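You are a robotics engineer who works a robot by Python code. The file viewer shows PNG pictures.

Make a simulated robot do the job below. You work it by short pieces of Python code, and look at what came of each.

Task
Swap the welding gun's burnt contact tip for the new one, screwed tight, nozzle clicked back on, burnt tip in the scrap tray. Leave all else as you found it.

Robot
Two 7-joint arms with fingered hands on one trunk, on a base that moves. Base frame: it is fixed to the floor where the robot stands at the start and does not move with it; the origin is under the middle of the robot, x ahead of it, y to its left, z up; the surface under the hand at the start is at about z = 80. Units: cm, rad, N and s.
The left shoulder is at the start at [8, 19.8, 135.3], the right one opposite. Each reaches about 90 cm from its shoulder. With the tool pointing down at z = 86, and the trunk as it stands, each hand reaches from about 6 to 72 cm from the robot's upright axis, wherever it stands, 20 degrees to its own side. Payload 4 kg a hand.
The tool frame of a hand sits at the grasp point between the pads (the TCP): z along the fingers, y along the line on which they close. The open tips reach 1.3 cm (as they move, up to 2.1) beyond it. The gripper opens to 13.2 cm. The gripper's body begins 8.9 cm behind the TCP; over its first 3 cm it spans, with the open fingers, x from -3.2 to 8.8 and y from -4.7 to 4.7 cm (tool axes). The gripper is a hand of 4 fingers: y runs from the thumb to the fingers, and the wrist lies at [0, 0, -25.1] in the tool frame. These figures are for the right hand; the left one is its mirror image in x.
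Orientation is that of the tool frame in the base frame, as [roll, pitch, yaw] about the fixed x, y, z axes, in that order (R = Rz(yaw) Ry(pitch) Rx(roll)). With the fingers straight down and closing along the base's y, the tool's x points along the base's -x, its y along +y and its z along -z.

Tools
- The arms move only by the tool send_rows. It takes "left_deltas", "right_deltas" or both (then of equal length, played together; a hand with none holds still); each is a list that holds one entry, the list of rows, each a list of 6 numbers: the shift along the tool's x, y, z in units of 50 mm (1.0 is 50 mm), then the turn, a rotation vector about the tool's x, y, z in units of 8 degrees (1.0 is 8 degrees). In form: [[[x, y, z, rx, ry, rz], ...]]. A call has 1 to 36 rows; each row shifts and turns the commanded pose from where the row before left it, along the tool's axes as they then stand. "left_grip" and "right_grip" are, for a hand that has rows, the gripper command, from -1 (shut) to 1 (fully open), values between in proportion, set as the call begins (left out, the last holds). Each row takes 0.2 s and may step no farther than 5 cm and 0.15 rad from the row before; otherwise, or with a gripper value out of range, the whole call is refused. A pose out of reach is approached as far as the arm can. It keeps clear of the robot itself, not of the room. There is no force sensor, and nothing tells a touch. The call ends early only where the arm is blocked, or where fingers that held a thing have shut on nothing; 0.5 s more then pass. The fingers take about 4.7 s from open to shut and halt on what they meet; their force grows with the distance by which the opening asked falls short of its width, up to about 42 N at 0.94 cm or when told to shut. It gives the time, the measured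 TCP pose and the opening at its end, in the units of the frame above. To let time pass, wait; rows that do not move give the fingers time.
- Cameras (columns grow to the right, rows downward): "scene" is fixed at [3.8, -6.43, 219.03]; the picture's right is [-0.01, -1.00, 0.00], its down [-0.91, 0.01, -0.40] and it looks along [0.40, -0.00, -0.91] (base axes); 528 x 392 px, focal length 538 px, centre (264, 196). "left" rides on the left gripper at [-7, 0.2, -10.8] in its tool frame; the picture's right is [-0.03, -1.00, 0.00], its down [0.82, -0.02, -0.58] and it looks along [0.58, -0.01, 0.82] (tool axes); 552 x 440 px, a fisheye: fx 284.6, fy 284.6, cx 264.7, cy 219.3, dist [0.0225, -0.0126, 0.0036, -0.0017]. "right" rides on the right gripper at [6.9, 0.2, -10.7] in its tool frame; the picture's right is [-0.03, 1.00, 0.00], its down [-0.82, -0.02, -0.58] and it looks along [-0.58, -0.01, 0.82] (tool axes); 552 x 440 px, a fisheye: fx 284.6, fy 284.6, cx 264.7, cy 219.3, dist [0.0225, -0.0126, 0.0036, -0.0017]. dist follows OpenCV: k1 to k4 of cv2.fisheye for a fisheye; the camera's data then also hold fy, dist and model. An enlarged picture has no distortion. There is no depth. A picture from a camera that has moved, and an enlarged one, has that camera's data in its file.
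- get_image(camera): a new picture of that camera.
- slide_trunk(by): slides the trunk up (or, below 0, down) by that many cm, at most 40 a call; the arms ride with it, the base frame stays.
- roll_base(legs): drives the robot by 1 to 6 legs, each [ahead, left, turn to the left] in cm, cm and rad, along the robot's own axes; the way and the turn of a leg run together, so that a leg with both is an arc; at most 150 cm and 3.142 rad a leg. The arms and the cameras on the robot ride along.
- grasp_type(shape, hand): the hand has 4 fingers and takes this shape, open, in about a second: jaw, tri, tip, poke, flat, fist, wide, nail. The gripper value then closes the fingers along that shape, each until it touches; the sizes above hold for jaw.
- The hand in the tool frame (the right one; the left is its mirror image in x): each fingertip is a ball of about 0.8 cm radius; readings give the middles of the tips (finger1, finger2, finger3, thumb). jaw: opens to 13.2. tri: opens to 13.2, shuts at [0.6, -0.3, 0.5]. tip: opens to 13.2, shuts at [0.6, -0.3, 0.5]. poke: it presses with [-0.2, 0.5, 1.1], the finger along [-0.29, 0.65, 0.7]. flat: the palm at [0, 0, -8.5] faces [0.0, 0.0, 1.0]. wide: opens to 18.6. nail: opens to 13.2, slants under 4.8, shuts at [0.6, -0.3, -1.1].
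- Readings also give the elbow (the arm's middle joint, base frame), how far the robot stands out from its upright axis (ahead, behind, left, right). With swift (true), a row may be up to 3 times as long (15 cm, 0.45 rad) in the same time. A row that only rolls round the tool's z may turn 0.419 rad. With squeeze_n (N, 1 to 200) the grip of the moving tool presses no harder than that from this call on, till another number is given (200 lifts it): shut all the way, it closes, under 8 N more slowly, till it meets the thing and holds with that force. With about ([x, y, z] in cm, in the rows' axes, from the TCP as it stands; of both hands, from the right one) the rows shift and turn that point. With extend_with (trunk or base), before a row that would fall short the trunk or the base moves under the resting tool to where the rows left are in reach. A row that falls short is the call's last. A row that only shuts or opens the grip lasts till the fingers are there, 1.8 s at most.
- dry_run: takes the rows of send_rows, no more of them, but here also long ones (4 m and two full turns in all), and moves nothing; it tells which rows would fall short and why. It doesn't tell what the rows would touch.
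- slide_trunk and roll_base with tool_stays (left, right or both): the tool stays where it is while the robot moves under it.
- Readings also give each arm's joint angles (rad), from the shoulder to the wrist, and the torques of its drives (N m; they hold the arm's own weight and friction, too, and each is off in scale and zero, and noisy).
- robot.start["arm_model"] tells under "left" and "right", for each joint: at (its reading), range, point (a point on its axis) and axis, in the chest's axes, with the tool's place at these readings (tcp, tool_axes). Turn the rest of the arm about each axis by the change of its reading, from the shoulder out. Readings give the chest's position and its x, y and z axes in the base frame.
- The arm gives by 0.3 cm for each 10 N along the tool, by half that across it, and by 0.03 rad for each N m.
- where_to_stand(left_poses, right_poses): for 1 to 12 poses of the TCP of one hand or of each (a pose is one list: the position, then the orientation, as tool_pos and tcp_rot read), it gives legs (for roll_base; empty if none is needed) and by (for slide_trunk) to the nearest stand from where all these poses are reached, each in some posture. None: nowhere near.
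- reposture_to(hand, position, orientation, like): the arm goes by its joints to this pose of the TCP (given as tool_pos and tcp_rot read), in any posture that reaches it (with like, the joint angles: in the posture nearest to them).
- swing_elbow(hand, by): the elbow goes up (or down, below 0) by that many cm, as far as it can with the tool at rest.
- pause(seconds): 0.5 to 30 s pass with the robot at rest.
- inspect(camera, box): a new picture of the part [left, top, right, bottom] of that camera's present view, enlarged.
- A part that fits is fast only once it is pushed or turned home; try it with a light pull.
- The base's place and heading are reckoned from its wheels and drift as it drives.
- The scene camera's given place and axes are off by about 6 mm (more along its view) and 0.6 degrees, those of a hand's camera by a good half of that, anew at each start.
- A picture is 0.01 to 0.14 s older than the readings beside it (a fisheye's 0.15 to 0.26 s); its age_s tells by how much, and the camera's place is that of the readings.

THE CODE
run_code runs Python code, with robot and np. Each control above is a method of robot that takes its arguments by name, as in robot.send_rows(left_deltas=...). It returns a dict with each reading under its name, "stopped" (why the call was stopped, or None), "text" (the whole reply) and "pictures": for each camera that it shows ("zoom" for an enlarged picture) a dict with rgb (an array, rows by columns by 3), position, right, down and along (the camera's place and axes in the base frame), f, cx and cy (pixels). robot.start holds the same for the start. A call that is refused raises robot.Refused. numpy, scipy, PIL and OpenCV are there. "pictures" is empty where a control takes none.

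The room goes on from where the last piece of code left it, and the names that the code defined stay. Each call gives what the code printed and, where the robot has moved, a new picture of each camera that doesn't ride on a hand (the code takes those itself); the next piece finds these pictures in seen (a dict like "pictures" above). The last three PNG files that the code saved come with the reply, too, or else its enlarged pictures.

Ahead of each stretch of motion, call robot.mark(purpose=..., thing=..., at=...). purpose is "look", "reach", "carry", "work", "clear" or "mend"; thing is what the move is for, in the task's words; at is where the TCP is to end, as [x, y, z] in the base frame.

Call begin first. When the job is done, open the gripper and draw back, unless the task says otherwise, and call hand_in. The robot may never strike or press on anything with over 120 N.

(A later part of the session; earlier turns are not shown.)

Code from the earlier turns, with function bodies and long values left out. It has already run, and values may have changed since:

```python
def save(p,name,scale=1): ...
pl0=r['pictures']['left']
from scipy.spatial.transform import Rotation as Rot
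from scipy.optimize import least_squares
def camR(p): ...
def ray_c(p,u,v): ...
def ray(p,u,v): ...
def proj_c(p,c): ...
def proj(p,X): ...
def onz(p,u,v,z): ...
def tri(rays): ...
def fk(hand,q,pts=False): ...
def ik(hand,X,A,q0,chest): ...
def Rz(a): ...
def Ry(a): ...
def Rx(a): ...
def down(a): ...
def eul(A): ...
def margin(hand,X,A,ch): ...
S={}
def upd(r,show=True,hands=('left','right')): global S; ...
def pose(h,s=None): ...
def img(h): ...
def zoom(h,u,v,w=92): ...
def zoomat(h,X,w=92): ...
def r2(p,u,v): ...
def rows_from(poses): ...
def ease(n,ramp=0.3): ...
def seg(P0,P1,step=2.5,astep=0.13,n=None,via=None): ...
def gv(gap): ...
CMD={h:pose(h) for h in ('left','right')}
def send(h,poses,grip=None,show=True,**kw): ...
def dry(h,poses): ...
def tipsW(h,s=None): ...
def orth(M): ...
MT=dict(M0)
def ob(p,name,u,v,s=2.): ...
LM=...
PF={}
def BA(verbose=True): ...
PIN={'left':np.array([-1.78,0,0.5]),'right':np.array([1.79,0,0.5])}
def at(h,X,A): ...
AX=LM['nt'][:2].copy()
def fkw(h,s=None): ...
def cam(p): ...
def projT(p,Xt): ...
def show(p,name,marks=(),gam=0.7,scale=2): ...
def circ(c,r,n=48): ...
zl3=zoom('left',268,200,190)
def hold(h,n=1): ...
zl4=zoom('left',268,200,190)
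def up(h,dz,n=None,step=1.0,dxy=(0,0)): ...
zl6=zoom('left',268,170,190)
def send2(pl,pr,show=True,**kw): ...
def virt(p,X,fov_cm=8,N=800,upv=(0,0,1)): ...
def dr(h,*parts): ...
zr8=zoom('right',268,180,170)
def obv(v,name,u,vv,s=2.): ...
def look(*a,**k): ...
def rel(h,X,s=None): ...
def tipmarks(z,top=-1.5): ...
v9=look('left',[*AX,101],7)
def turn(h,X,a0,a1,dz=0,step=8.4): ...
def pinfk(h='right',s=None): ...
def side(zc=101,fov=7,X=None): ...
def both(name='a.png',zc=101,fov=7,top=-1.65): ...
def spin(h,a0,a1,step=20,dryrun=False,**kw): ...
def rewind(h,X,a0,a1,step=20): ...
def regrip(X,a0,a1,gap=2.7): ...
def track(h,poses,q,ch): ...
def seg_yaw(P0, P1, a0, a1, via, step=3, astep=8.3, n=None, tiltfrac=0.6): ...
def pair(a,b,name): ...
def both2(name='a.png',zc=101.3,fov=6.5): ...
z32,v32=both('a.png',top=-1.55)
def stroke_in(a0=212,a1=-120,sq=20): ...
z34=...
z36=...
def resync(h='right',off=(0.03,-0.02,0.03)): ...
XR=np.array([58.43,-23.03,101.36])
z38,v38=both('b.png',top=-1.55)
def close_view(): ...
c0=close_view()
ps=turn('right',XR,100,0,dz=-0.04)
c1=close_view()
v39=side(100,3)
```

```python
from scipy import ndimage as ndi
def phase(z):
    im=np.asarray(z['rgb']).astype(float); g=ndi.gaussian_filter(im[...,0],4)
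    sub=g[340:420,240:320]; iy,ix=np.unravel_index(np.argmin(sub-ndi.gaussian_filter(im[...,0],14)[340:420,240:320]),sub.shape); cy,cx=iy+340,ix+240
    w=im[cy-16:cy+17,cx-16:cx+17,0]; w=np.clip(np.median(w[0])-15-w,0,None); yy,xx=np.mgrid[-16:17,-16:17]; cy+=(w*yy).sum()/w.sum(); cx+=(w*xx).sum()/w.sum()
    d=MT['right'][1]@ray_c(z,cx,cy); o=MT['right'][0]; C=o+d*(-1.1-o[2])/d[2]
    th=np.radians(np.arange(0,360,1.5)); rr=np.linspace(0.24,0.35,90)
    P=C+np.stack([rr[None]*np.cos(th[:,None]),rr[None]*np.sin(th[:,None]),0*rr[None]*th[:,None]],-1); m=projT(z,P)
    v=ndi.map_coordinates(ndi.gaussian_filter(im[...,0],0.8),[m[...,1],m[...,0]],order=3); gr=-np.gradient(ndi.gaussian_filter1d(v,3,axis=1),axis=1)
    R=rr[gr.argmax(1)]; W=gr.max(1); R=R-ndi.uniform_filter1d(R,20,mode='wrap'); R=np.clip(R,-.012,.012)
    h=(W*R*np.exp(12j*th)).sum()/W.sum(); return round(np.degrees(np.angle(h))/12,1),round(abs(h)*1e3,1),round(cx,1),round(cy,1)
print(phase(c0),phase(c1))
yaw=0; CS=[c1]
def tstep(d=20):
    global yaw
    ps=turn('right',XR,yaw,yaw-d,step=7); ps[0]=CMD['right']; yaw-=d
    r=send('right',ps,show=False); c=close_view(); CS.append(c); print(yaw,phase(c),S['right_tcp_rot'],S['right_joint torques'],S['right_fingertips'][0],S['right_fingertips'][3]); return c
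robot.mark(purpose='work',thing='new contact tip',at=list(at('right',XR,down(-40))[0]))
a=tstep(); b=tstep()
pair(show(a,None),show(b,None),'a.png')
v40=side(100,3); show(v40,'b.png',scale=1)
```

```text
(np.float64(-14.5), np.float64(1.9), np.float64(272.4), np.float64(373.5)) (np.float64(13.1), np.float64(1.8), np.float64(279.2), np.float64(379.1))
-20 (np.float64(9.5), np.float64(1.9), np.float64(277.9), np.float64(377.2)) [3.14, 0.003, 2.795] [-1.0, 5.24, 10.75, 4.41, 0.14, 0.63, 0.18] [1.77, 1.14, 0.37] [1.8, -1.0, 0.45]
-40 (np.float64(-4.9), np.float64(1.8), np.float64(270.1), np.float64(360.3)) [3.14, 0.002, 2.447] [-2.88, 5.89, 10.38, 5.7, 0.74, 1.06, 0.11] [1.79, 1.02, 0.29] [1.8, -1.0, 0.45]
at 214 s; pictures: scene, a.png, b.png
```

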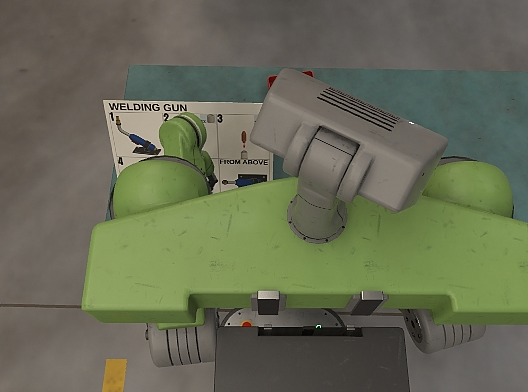

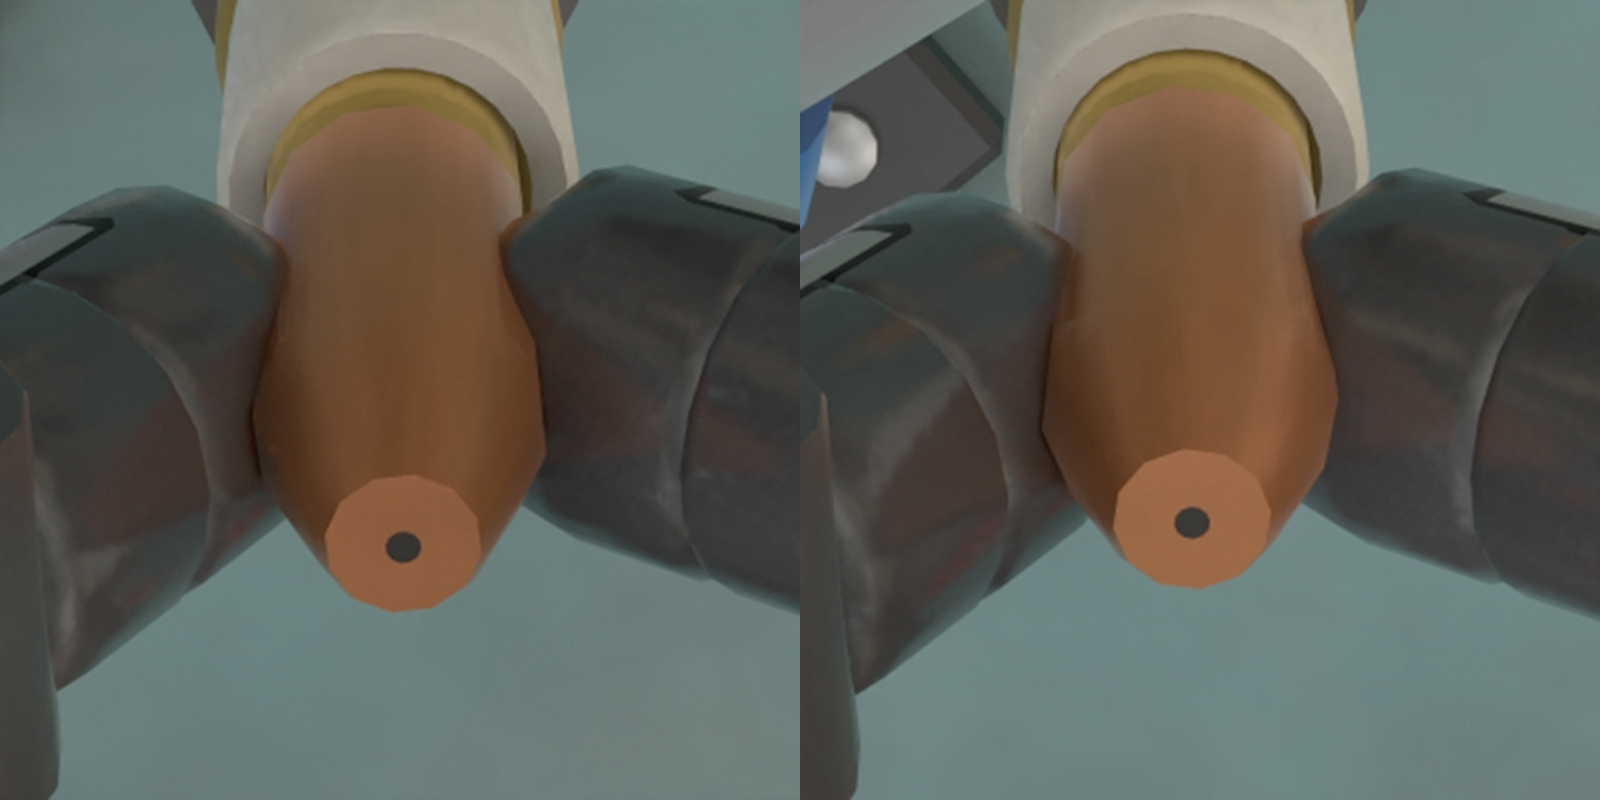

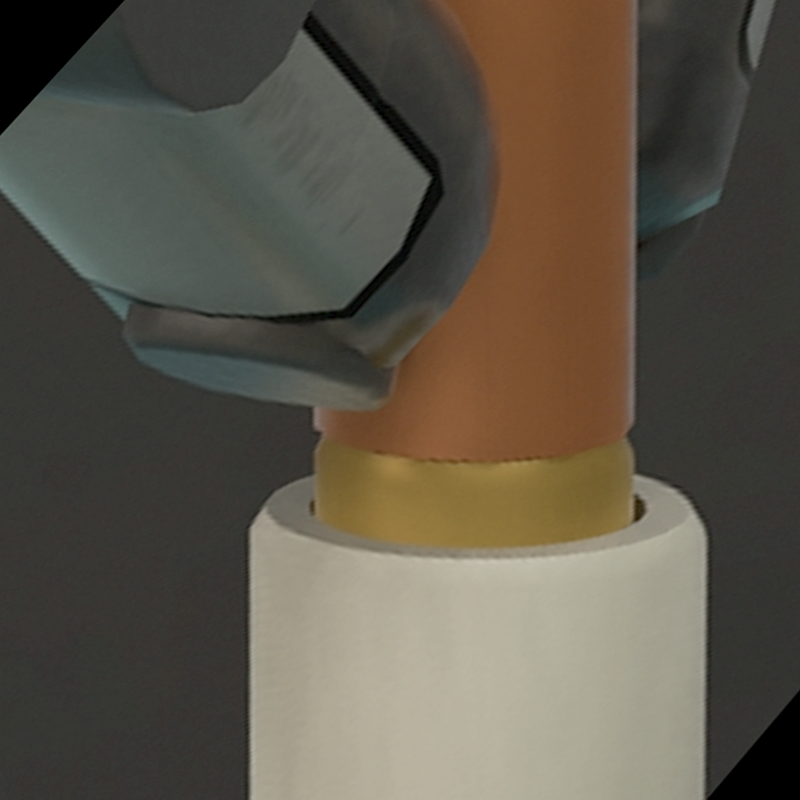

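```python
robot.mark(purpose='work',thing='new contact tip',at=list(at('right',XR,down(-62))[0]))
ps=turn('right',XR,yaw,yaw-22,step=5); ps[0]=CMD['right']; yaw-=22
r=send('right',[CMD['right']]*2+ps,grip=-1,squeeze_n=200); c=close_view(); CS.append(c); print(yaw,phase(c))
v41=side(100,3); pair(show(c,None),show(v41,None,scale=1),'a.png')
```

```text
right [59.85, -25.34, 102.22] [3.136, 0.006, 2.057] gap 0.01 tip
  tips [[1.77, 0.73, 0.53], [-1.78, 0.44, 0.52], [-1.82, -0.61, 0.53], [1.58, -0.33, 0.4]]
  q [-0.267, -0.777, 1.264, 1.506, 2.046, 2.628, 1.826] tau [-6.23, 2.03, 7.11, 2.43, 4.0, 3.99, 0.13] elbow [30.97, -32.29, 118.0]
t 216.2 base [23.88, -12.8, -0.008] chest [24.18, -12.79, 143.26]
  err [ 0.623 -0.661  0.4  ] [-0.003 -0.008 -0.002]
code56:6: RuntimeWarning: invalid value encountered in scalar divide
  w=im[cy-16:cy+17,cx-16:cx+17,0]; w=np.clip(np.median(w[0])-15-w,0,None); yy,xx=np.mgrid[-16:17,-16:17]; cy+=(w*yy).sum()/w.sum(); cx+=(w*xx).sum()/w.sum()
code56:12: RuntimeWarning: invalid value encountered in scalar divide
  h=(W*R*np.exp(12j*th)).sum()/W.sum(); return round(np.degrees(np.angle(h))/12,1),round(abs(h)*1e3,1),round(cx,1),round(cy,1)
-62 (np.float64(nan), np.float64(nan), np.float64(nan), np.float64(nan))
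at 216 s; pictures: scene, a.png
```

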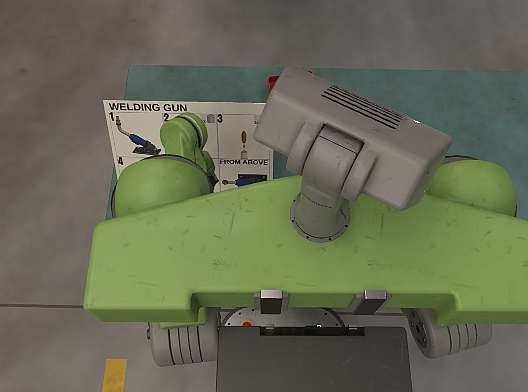

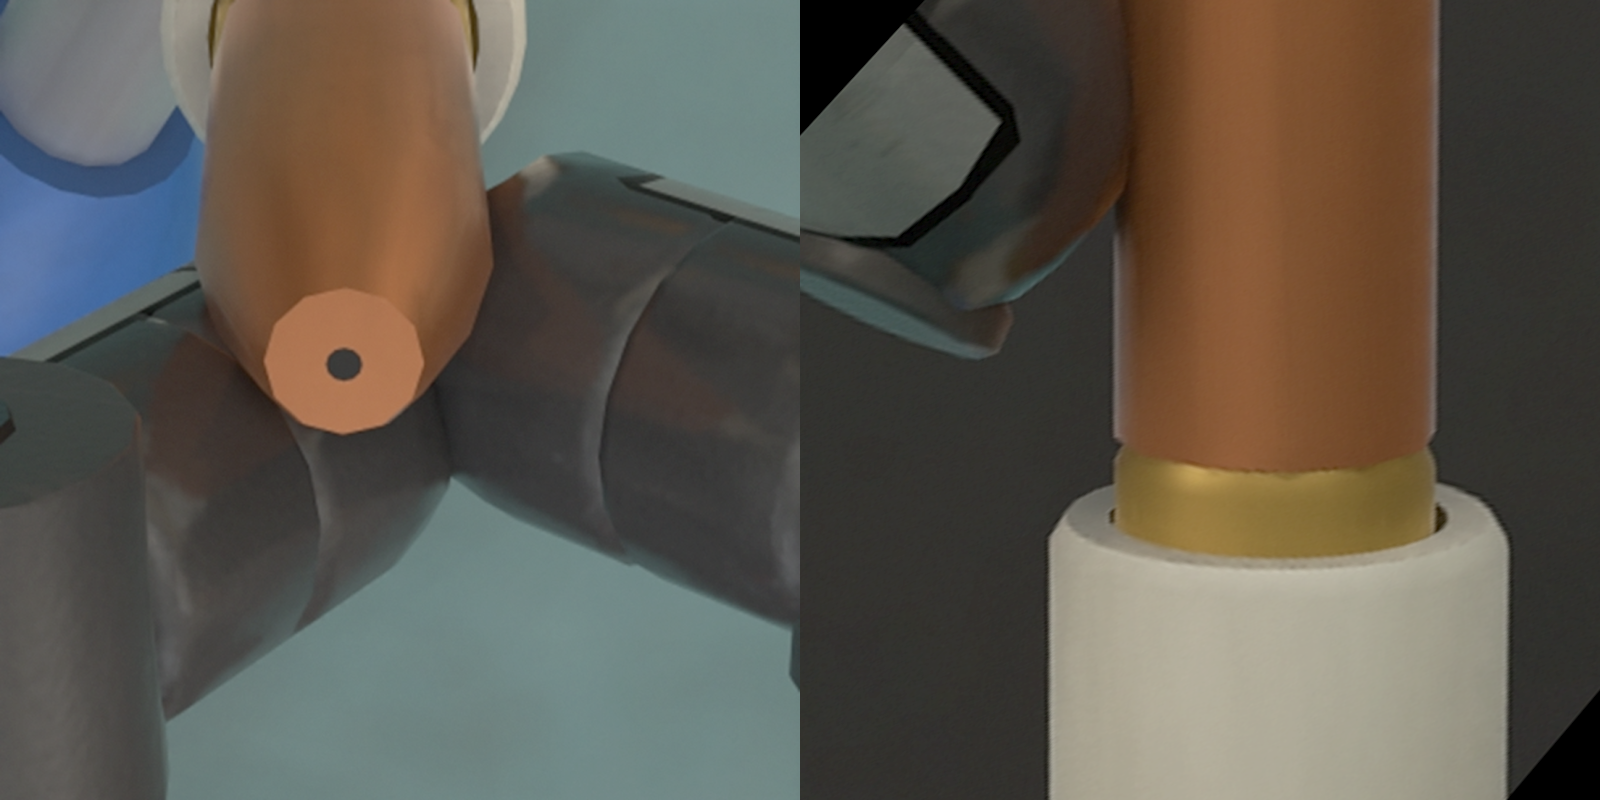

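```python
robot.mark(purpose='clear',thing='new contact tip',at=list(CMD['right'][0]))
r=send('right',hold('right'),grip=gv(2.8)); print(pinfk())
import inspect as _i
def phase(z,c=None):
    im=np.asarray(z['rgb']).astype(float); dg=ndi.gaussian_filter(im[...,0],5)-ndi.gaussian_filter(im[...,0],16)
    sub=dg[200:480,180:380]; iy,ix=np.unravel_index(np.argmin(sub),sub.shape); cy,cx=iy+200,ix+180
    w=im[cy-16:cy+17,cx-16:cx+17,0]; w=np.clip(np.median(w[0])-15-w,0,None); yy,xx=np.mgrid[-16:17,-16:17]; cy+=(w*yy).sum()/w.sum(); cx+=(w*xx).sum()/w.sum()
    d=MT['right'][1]@ray_c(z,cx,cy); o=MT['right'][0]; C=o+d*(-1.1-o[2])/d[2]
    th=np.radians(np.arange(0,360,1.5)); rr=np.linspace(0.24,0.35,90)
    P=C+np.stack([rr[None]*np.cos(th[:,None]),rr[None]*np.sin(th[:,None]),0*rr[None]*th[:,None]],-1); m=projT(z,P)
    v=ndi.map_coordinates(ndi.gaussian_filter(im[...,0],0.8),[m[...,1],m[...,0]],order=3); gr=-np.gradient(ndi.gaussian_filter1d(v,3,axis=1),axis=1)
    R=rr[gr.argmax(1)]; W=gr.max(1); R=R-ndi.uniform_filter1d(R,20,mode='wrap'); R=np.clip(R,-.012,.012)
    h=(W*R*np.exp(12j*th)).sum()/W.sum(); ph=np.degrees(np.angle(h))/12
    return np.array([ph,(np.degrees(z['S']['right_tcp_rot'][2])-ph)%30,abs(h)*1e3,C[0],C[1]])
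c=close_view(); CS.append(c)
for k in [c0]+CS: print(phase(k))
z42,v42=both('a.png',top=-1.5)
```

```text
right [59.44, -24.64, 101.96] [3.141, 0.0, 2.061] gap 2.92 tip
  tips [[1.77, 2.23, 0.52], [-1.77, 2.21, 0.48], [-1.81, -2.23, 0.5], [1.89, -2.35, 0.46]]
  q [-0.274, -0.775, 1.257, 1.506, 2.053, 2.632, 1.831] tau [-1.42, 5.08, 10.66, 4.77, -0.06, -0.04, -0.02] elbow [30.97, -32.29, 118.0]
t 217.6 base [23.89, -12.8, -0.006] chest [24.1, -12.45, 143.23]
  err [0.213 0.039 0.14 ] [ 0.    -0.001  0.002]
[ 58.524 -22.961 101.492]
[-14.505  24.234   1.875   1.917   0.024]
[13.097 16.697  1.827  1.882  0.06 ]
[9.511 0.631 1.868 1.894 0.053]
[-4.931 25.134  1.843  1.999  0.013]
[ 2.501 25.356  1.779  2.651 -0.15 ]
[ 2.763 25.324  1.831  1.821 -0.089]
at 218 s; pictures: scene, a.png
```

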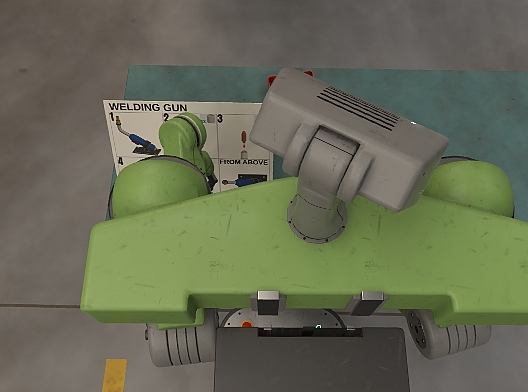

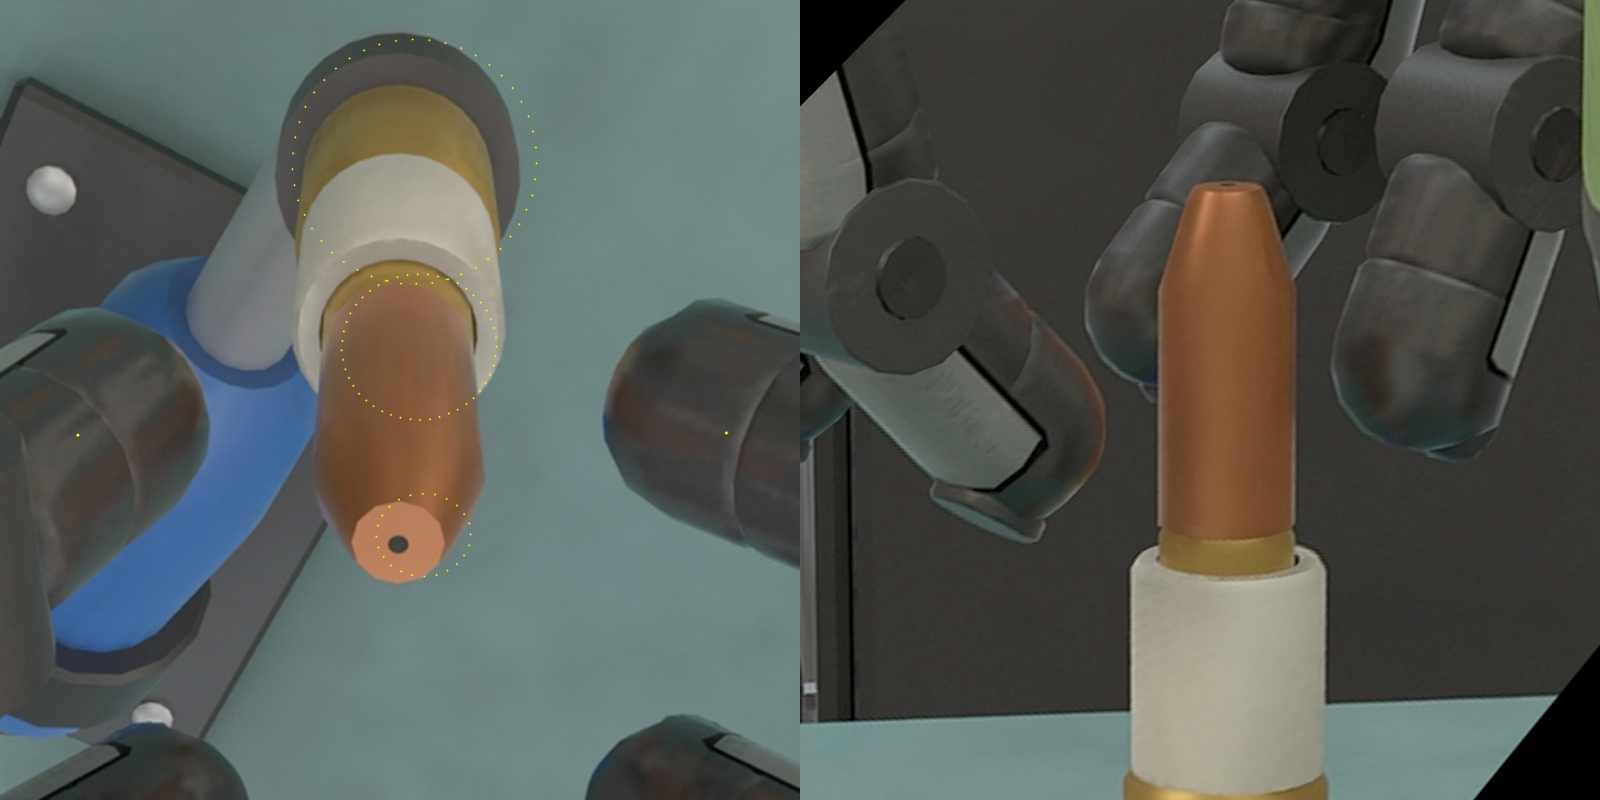

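```python
def phase2(z,top=-1.1,guess=None,hole=0.065):
    im=np.asarray(z['rgb']).astype(float)[...,0]; s=z['f']/11.3
    c=projT(z,[1.85,0.05,top]); R0=int(0.3*s); dg=ndi.gaussian_filter(im,hole*s*.45)-ndi.gaussian_filter(im,hole*s*1.4)
    x0,y0=int(c[0])-R0,int(c[1])-R0; sub=dg[y0:y0+2*R0,x0:x0+2*R0]; iy,ix=np.unravel_index(np.argmin(sub),sub.shape); cy,cx=iy+y0,ix+x0
    d=MT['right'][1]@ray_c(z,cx,cy); o=MT['right'][0]; C=o+d*(top-o[2])/d[2]
    th=np.radians(np.arange(0,360,1.5)); rr=np.linspace(0.24,0.35,90)
    P=C+np.stack([rr[None]*np.cos(th[:,None]),rr[None]*np.sin(th[:,None]),0*rr[None]*th[:,None]],-1); m=projT(z,P)
    v=ndi.map_coordinates(ndi.gaussian_filter(im,0.6),[m[...,1],m[...,0]],order=3); gr=np.abs(np.gradient(ndi.gaussian_filter1d(v,3,axis=1),axis=1))
    R=rr[gr.argmax(1)]; W=gr.max(1); R=R-ndi.uniform_filter1d(R,20,mode='wrap'); R=np.clip(R,-.012,.012)
    h=(W*R*np.exp(12j*th)).sum()/W.sum(); ph=np.degrees(np.angle(h))/12
    return np.array([ph,np.degrees(z['S']['right_tcp_rot'][2]),(np.degrees(z['S']['right_tcp_rot'][2])-ph)%30,abs(h)*1e3,C[0],C[1]])
for n in 'z29 z30 z31 z32 z33 z34 z35 z36 z37 z38 c0 z42'.split(): print(n,phase2(globals()[n]))
# height of the tip's shoulder over the sleeve's foot, old and new
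v43=side(101,7)
def prof(v,u0): return np.asarray(v['rgb']).astype(float)[:,u0-12:u0+12].mean(1)
def edge(p,a,b,ch=None):
    g=np.abs(np.gradient(ndi.gaussian_filter1d(p,1.5,axis=0),axis=0)).sum(1); i=a+np.argmax(g[a:b]); return i+0.5*(g[i-1]-g[i+1])/(g[i-1]-2*g[i]+g[i+1])
p=prof(v9,402); e=[edge(p,150,168),edge(p,510,530),edge(p,765,790)]; print(e,e[2]-e[1],e[2]-e[0])
p=prof(v43,428); e=[edge(p,165,184),edge(p,530,548),edge(p,785,798)]; print(e,e[2]-e[1],e[2]-e[0])
```

```text
z29 [ 5.333 31.971 26.638  1.471  1.718  0.123]
z30 [ 6.583 32.028 25.446  1.445  1.694  0.073]
z31 [ 6.648 60.39  23.741  1.756  1.703  0.066]
z32 [ 5.618 32.429 26.811  1.271  1.719  0.023]
z33 [ 2.697 60.275 27.579  1.685  1.783 -0.022]
z34 [ 4.407 32.601 28.195  1.325  1.77   0.106]
z35 [ 3.325 60.504 27.179  1.79   1.792  0.033]
z36 [ 3.797 32.945 29.148  1.508  1.95  -0.037]
z37 [ 6.046 59.702 23.656  1.704  1.646 -0.053]
z38 [ 13.356 -80.099  26.545   1.76    1.853   0.107]
c0 [-14.74  -80.271  24.468   1.855   1.915   0.022]
z42 [  2.555 118.087  25.531   1.812   1.827  -0.095]
[np.float64(165.17539434714436), np.float64(522.3622202838752), np.float64(777.5426400011503)] 255.18041971727507 612.367245654006
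[np.float64(180.7193917638406), np.float64(539.7744586447653), np.float64(794.6047515307414)] 254.83029288597606 613.8853597669008
at 218 s; pictures: 265_zoom.png
```

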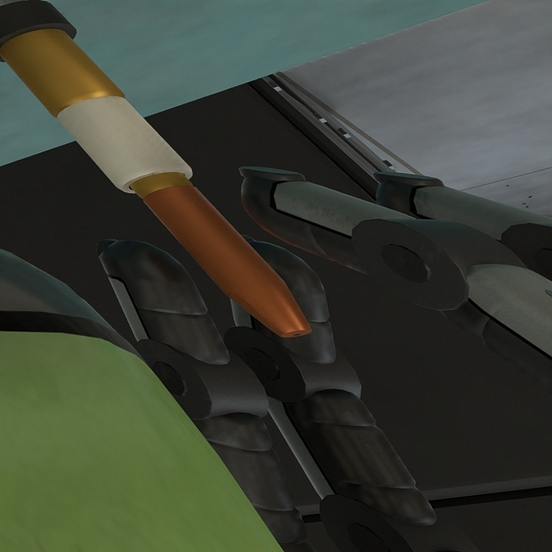

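```python
resync()
PV=(np.array([66,-47,101.]),down(40)); t0=CMD['right'][0]
print(projT(zr8|{'f':284.6,'cx':264.7,'cy':219.3,'model':'fisheye','dist':pl0['dist']},(np.array([[*AX,95.4],[*AX,103],[*AX,108]])-PV[0])@PV[1]))
p_up=up('right',2.0,n=3)
ps=p_up+seg_yaw(p_up[-1],PV,-62,40,[t0+[0,0,6.5],[68,-28,108],[68,-42,104]],n=17)[1:]
print(np.array([p for p,_ in ps]).round(1).tolist()); rows=np.array(rows_from(ps)); print(np.linalg.norm(rows[:,3:],axis=1).max()*8)
txt=dr('right',ps); print(txt)
robot.mark(purpose='clear',thing='new contact tip',at=list(PV[0]))
if txt.startswith('every'):
    r=send('right',ps,grip=1)
    v44=look('right',[58.44,-23.2,100],11); a=show(v44,None,scale=1)
    zl44=zoom('left',268,190,150); b=show(zl44,'b.png'); pair(a,show(side(99.5,10),None,scale=1),'a.png')
```

```text
[[493.504 257.222]
 [531.393 312.714]
 [556.161 356.826]]
[[59.3, -24.6, 102.0], [59.3, -24.6, 102.5], [59.3, -24.6, 103.4], [59.3, -24.6, 104.0], [59.3, -24.6, 104.2], [59.4, -24.7, 104.9], [60.0, -25.0, 105.8], [61.1, -25.8, 106.5], [62.5, -27.2, 106.9], [63.9, -29.1, 106.8], [64.9, -31.1, 106.5], [65.8, -33.2, 106.1], [66.3, -35.4, 105.5], [66.7, -37.6, 104.8], [66.9, -39.8, 104.1], [66.9, -41.9, 103.3], [66.8, -43.8, 102.6], [66.5, -45.3, 101.9], [66.3, -46.2, 101.4], [66.1, -46.8, 101.1], [66.0, -47.0, 101.0]]
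6.643678160919548
every row is in reach
right [66.01, -47.04, 100.83] [3.139, 0.006, -2.444] gap 13.15 tip
  tips [[1.77, 7.43, 0.49], [-1.77, 7.41, 0.51], [-1.84, -7.42, 0.51], [1.8, -7.39, 0.46]]
  q [0.407, -0.548, 1.48, 0.916, 2.278, 2.344, -0.408] tau [-1.79, 8.81, 12.4, 4.93, -0.16, -0.21, 0.0] elbow [37.97, -34.89, 121.19]
t 222.1 base [23.89, -12.79, -0.006] chest [24.0, -12.55, 142.54]
  err [ 0.01 -0.04 -0.17] [ 0.006 -0.003 -0.001]
at 222 s; pictures: scene, b.png, a.png
```

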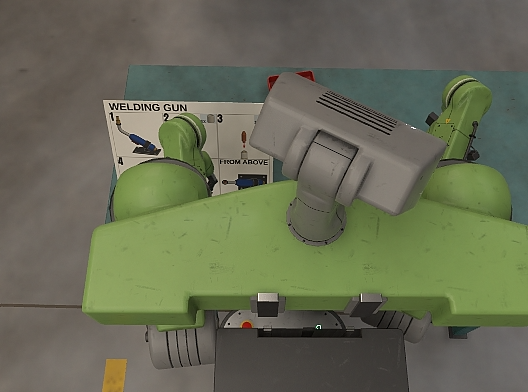

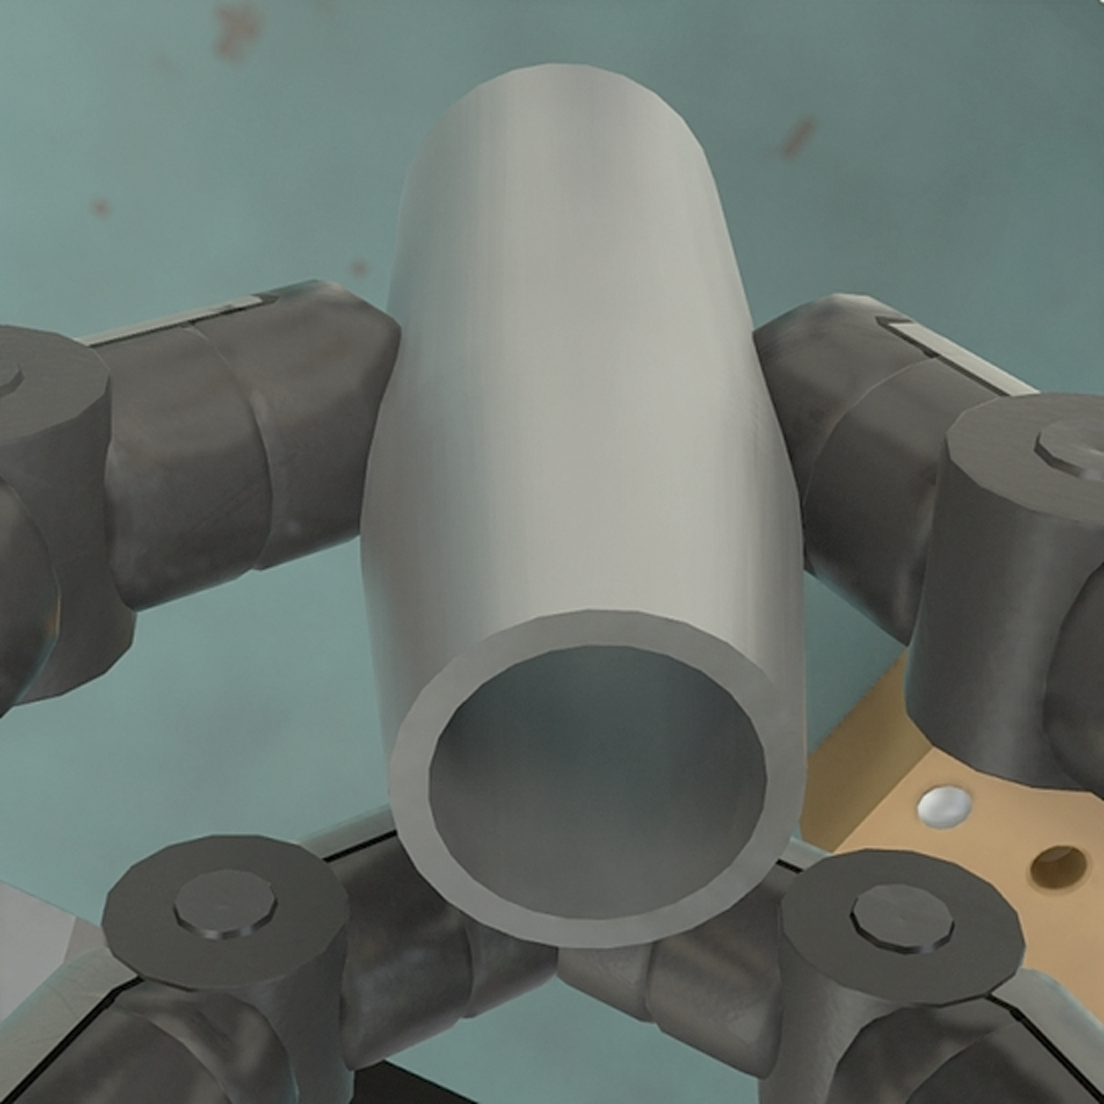

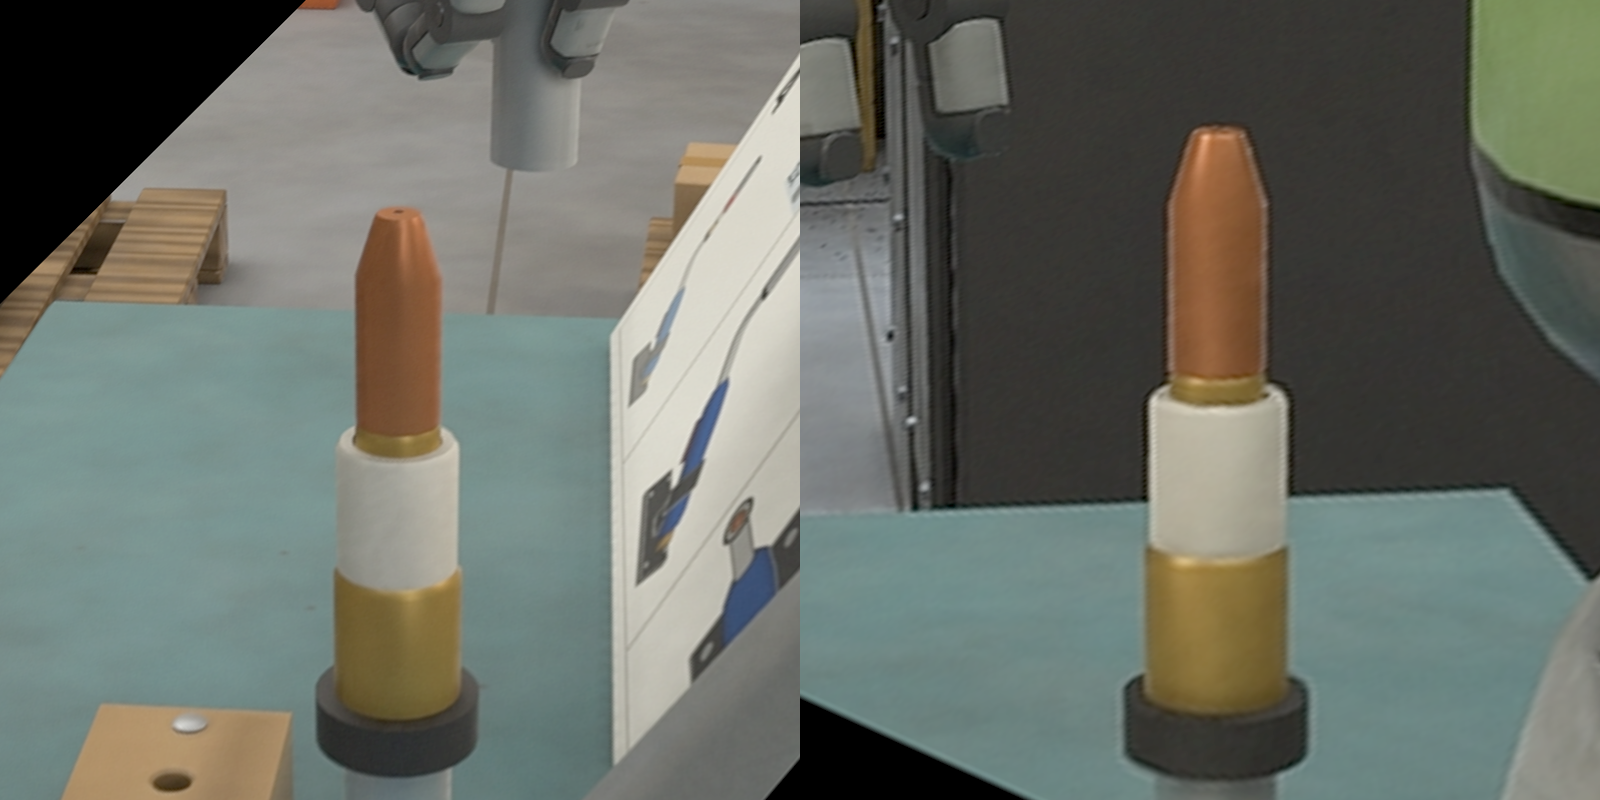

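```python
def fitnoz(z,top,base,rt=0.95,rb=1.19,L=7.8):
    # top: left,right,top,bottom of the mouth's outer edge; base: u of middle, v of nearest edge (2x px)
    def model(x):
        T=x[:3]; a=np.array([x[3],x[4],1]); a/=np.linalg.norm(a); e1=np.cross([0,1,0],a); e1/=np.linalg.norm(e1); e2=np.cross(a,e1)
        t=np.linspace(0,2*np.pi,360)[:,None]; c=np.cos(t)*e1+np.sin(t)*e2
        m=projT(z,T+rt*c)*2+.5; b=projT(z,T+a*L+rb*c)*2+.5
        return np.array([m[:,0].min(),m[:,0].max(),m[:,1].min(),m[:,1].max(),(b[:,0].min()+b[:,0].max())/2,b[:,1].min()]),T,a,np.ptp(b[:,0])
    s=least_squares(lambda x:model(x)[0]-np.r_[top,base],[-1.8,0,-3,0,0]); _,T,a,w=model(s.x)
    print('top',T,'axis',a,'bottom',T+a*L,'res',s.fun.round(1),round(w)); return T,a
print(rel('left',LM['nt'],zl3['S']),rel('left',LM['nb'],zl3['S']))
T3,a3=fitnoz(zl3,[418,734,510,770],[564,107])
T4,a4=fitnoz(zl4,[413,736,540,802],[563,118])
T6,a6=fitnoz(zl6,[409,719,726,978],[562,326])
T7,a7=fitnoz(zl44,[390,806,609,948],[559,63])
print(pose('left',zl3['S'])[1].T@[0,0,-1])
```

```text
[-1.727  0.007 -2.965] [-1.738 -0.018  4.858]
top [-1.751  0.005 -2.972] axis [ 0.008 -0.005  1.   ] bottom [-1.686 -0.033  4.828] res [ 0.8 -0.8 -0.7  0.9  0.  -0.2] 231
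top [-1.713  0.018 -3.244] axis [ 0.008 -0.005  1.   ] bottom [-1.654 -0.02   4.556] res [ 0.8 -0.8 -0.7  0.9  0.  -0.2] 234
top [-1.662  0.072 -3.202] axis [ 0.016 -0.012  1.   ] bottom [-1.537 -0.024  4.597] res [ 1.  -1.  -0.8  1.   0.  -0.2] 225
top [-1.673 -0.055 -3.221] axis [0.01  0.013 1.   ] bottom [-1.596  0.047  4.578] res [ 0.6 -0.6 -0.5  0.6  0.  -0.1] 303
[-0.002 -0.004  1.   ]
at 222 s; pictures: none, as the robot has not moved
```

```python
PIN['left']=np.array([-1.65,0.05,4.58]); an=np.array([0.0,0.014,1]); an/=np.linalg.norm(an)
Rn=Rot.from_rotvec(np.cross(an,[0,0,1])).as_matrix(); AL=down(10)@Rn; print(AL@an)
CMD['left']=(np.mean([z['S']['left_tool_pos'] for z in (z32,z34,z36,z38,z42,zl44)],0),pose('left')[1]); print(CMD['left'][0],S['left_tcp_rot'])
PL=at('left',[58.43,-23.19,103.7],AL)
ps=seg(CMD['left'],PL,n=19,via=[[60,2,110],[58,-18,111.5]])
print(np.array([p for p,_ in ps]).round(1).tolist()); txt=dr('left',ps); print(txt)
print(dr('left',ps,[PL,(PL[0]-[0,0,9],AL)]))
robot.mark(purpose='carry',thing='nozzle',at=list(PL[0]-[0,0,8.4]))
if txt.startswith('every'):
    r=send('left',ps); print(pinfk('left'))
    RP=pose('right',v44['src']['S'])
    def sideR(zc,fov):
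        PF[('right',id(S))]=RP; return look('right',[58.44,-23.2,zc],fov)
    v45=sideR(103,9); show(v45,'b.png',scale=1)
    zl45=zoom('left',270,125,92); show(zl45,'a.png')
```

```text
[-0.  0. -1.]
[58.887  9.937 98.483] [-3.136, -0.006, -2.613]
[[58.9, 9.9, 98.5], [58.9, 9.8, 98.7], [59.0, 9.4, 99.3], [59.0, 8.6, 100.2], [59.1, 7.4, 101.5], [59.2, 5.8, 102.9], [59.2, 3.6, 104.5], [59.2, 1.1, 105.9], [59.1, -1.4, 107.0], [59.0, -4.0, 107.9], [58.8, -6.7, 108.7], [58.6, -9.4, 109.2], [58.3, -12.2, 109.6], [58.0, -15.0, 109.8], [57.7, -17.6, 109.7], [57.4, -19.8, 109.4], [57.2, -21.5, 109.1], [57.0, -22.6, 108.7], [56.8, -23.3, 108.4], [56.8, -23.5, 108.3]]
every row is in reach
every row is in reach
left [56.9, -23.65, 108.19] [-3.133, 0.0, -2.963] gap 1.33 tri
  tips [[-1.79, 1.66, 0.37], [1.75, 0.41, 0.33], [1.74, -0.35, 0.48], [-1.83, -1.65, 0.37]]
  q [-0.885, -0.374, 1.459, 0.958, 1.941, 2.763, -1.705] tau [-0.23, 9.16, 11.99, 5.91, 0.14, -0.24, 0.25] elbow [38.32, -0.94, 122.72]
t 226.3 base [23.89, -12.79, -0.006] chest [24.04, -12.64, 142.9]
  err [ 0.097 -0.187 -0.09 ] [0.005 0.001 0.004]
[ 58.329 -23.17  103.589]
at 226 s; pictures: scene, b.png, a.png
```

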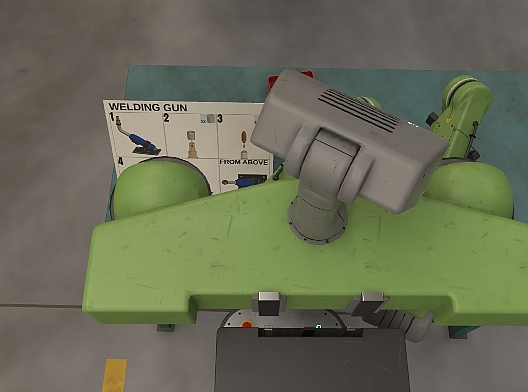

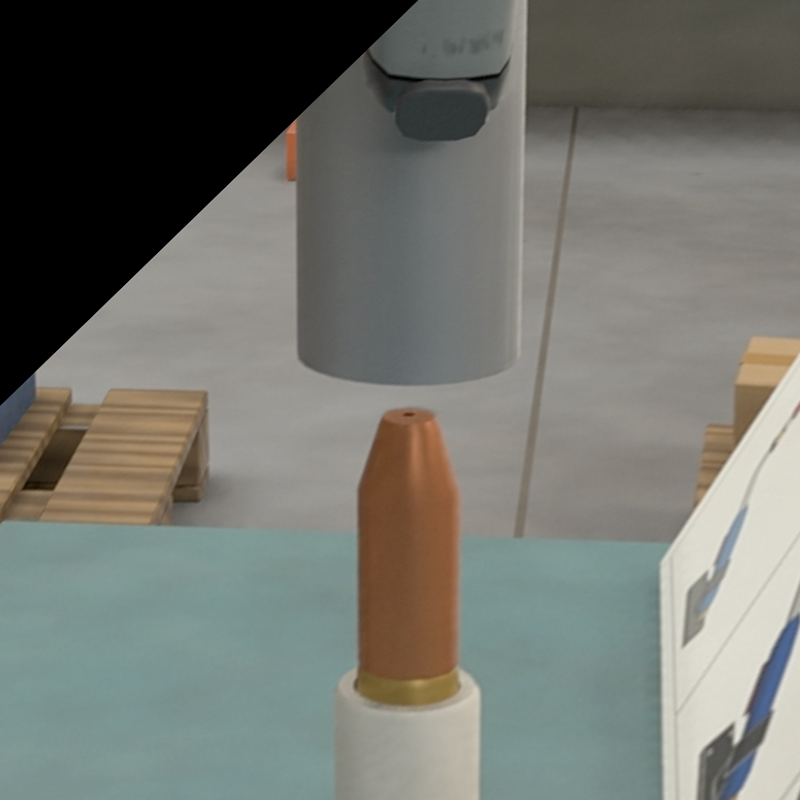

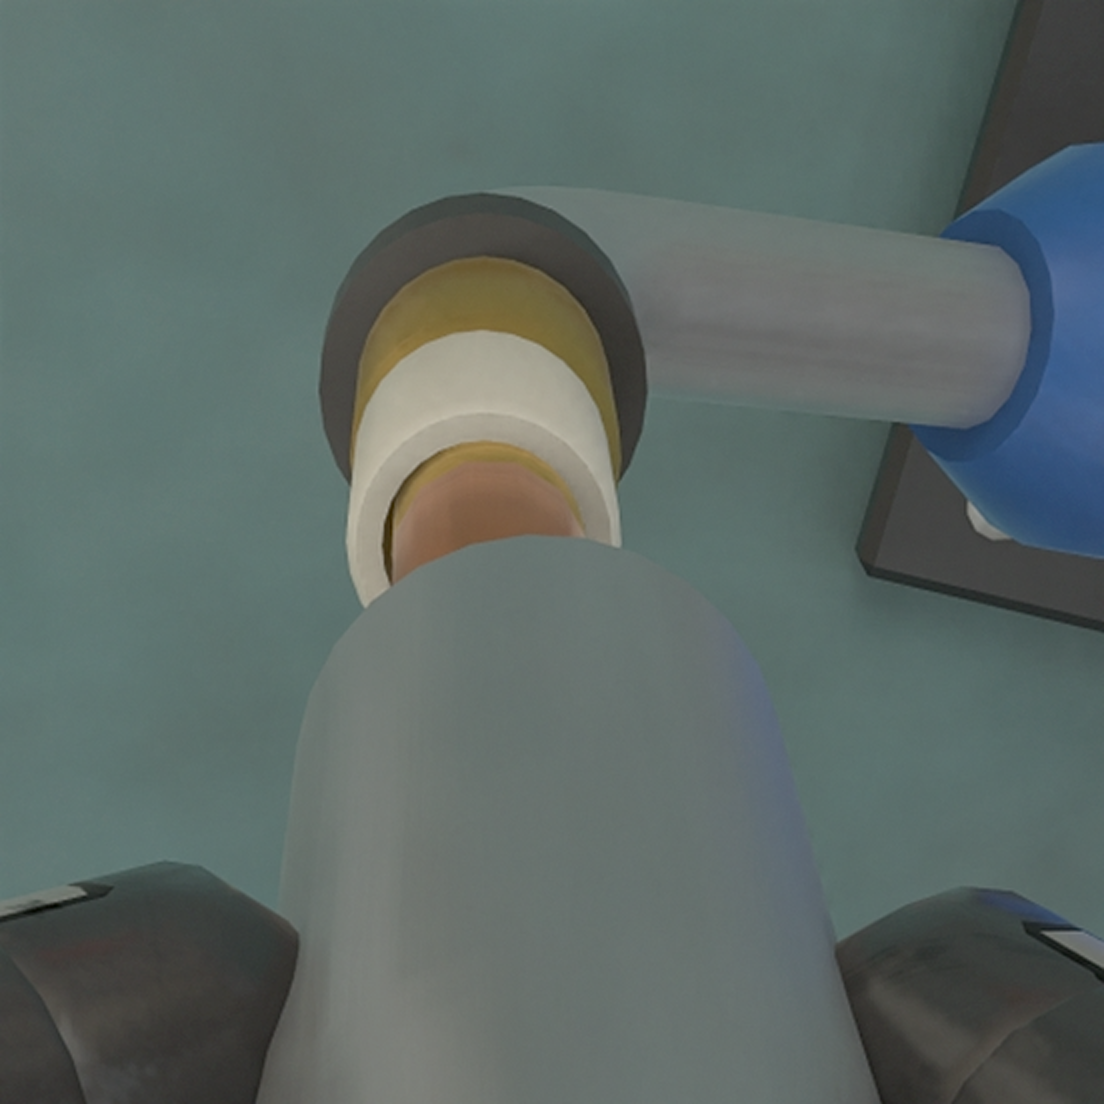

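```python
p,A=CMD['left']; r=send('left',seg((p,A),(p+[-0.02,0.2,-3.4],A),n=7,via=[p+[-0.02,0.2,-0.6]])); print(pinfk('left'))
def bothL(name,zc,fov=7):
    z=zoom('left',270,130,92); v=sideR(zc,fov); pair(show(z,None),show(v,None,scale=1),name); return z,v
z46,v46=bothL('a.png',99.5)
```

```text
left [56.87, -23.48, 104.71] [-3.133, 0.0, -2.963] gap 1.33 tri
  tips [[-1.79, 1.66, 0.37], [1.75, 0.41, 0.33], [1.74, -0.35, 0.48], [-1.83, -1.65, 0.37]]
  q [-0.883, -0.38, 1.358, 1.007, 2.079, 2.602, -1.567] tau [0.75, 9.03, 12.36, 5.82, 0.15, -0.29, 0.23] elbow [38.11, -0.17, 121.15]
t 228.0 base [23.89, -12.79, -0.006] chest [24.03, -12.58, 143.02]
  err [ 0.087 -0.217 -0.17 ] [0.005 0.001 0.004]
[ 58.36  -23.031 100.322]
at 228 s; pictures: scene, a.png
```

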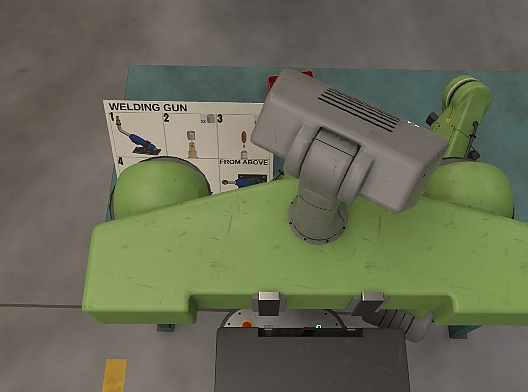

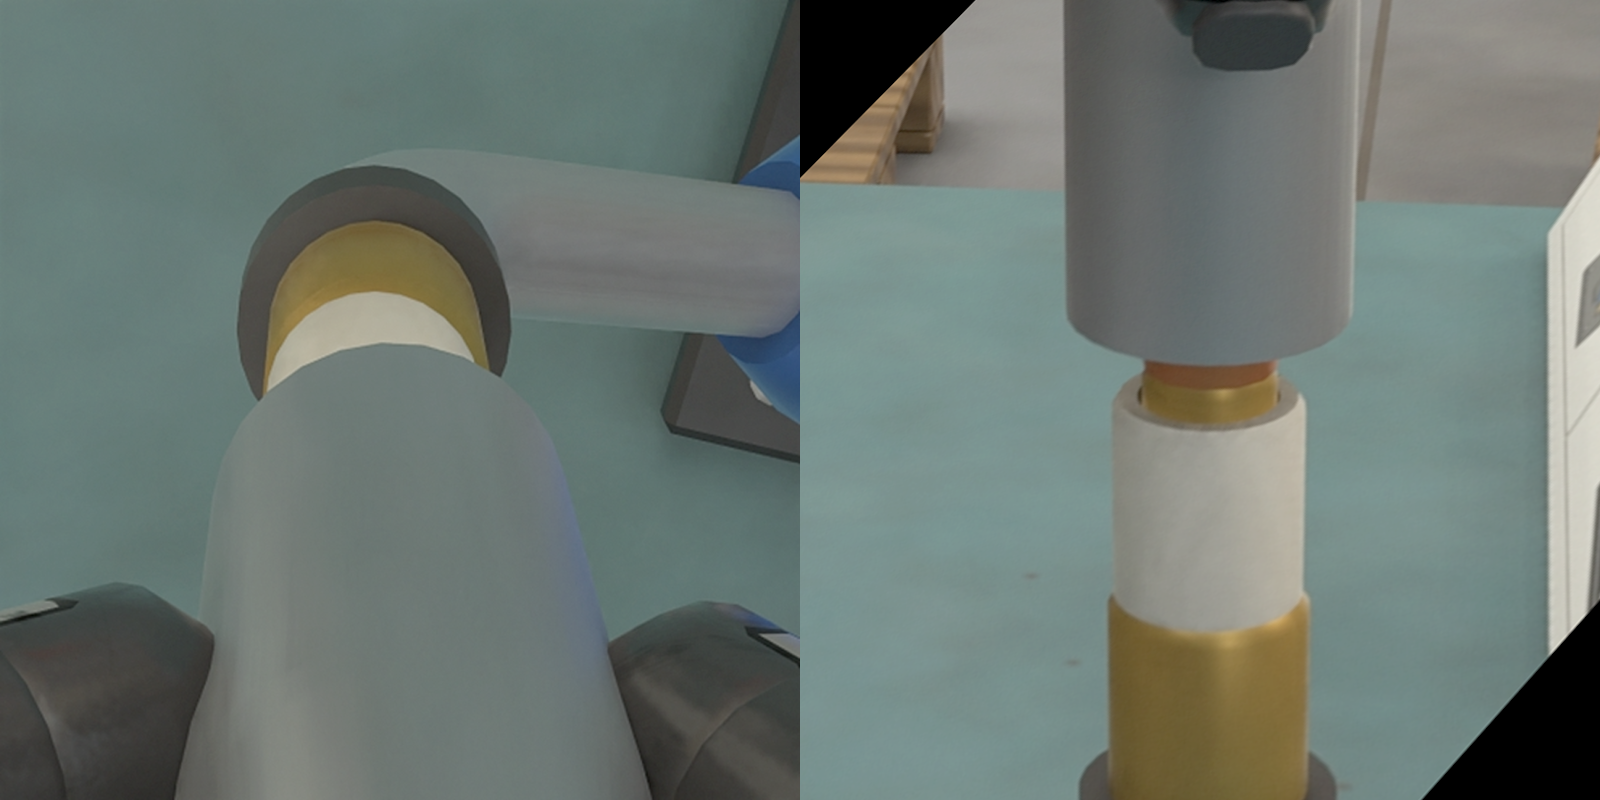

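```python
def zof(v,u,vv): return tri([(np.array([58.44,-23.2,0]),np.array([0,0,1.])),ray(v,u,vv)])[0][2]
g=zof(v46,410,316)-zof(v46,408,787); print(g)
robot.mark(purpose='work',thing='nozzle',at=list(CMD['left'][0]-[0,0,g]))
p,A=CMD['left']; r=send('left',seg((p,A),(p+[0,0.05,-(g-0.05)],A),n=12,via=[p+[0,0.05,-0.4]])); print(pinfk('left'))
z47,v47=bothL('a.png',96.5)
```

```text
4.65868638964686
left [56.87, -23.46, 100.55] [-3.128, 0.008, -2.965] gap 1.33 tri
  tips [[-1.79, 1.66, 0.37], [1.75, 0.41, 0.33], [1.74, -0.35, 0.48], [-1.83, -1.65, 0.37]]
  q [-0.887, -0.347, 1.178, 1.094, 2.19, 2.454, -1.45] tau [-0.49, 6.2, 8.08, 2.86, 0.36, -0.12, 0.24] elbow [37.78, 0.18, 118.83]
t 230.8 base [23.89, -12.79, -0.006] chest [23.88, -12.44, 143.05]
  err [ 0.087 -0.247  0.278] [ 0.002 -0.008  0.002]
[ 58.443 -23.159  96.129]
at 231 s; pictures: scene, a.png
```

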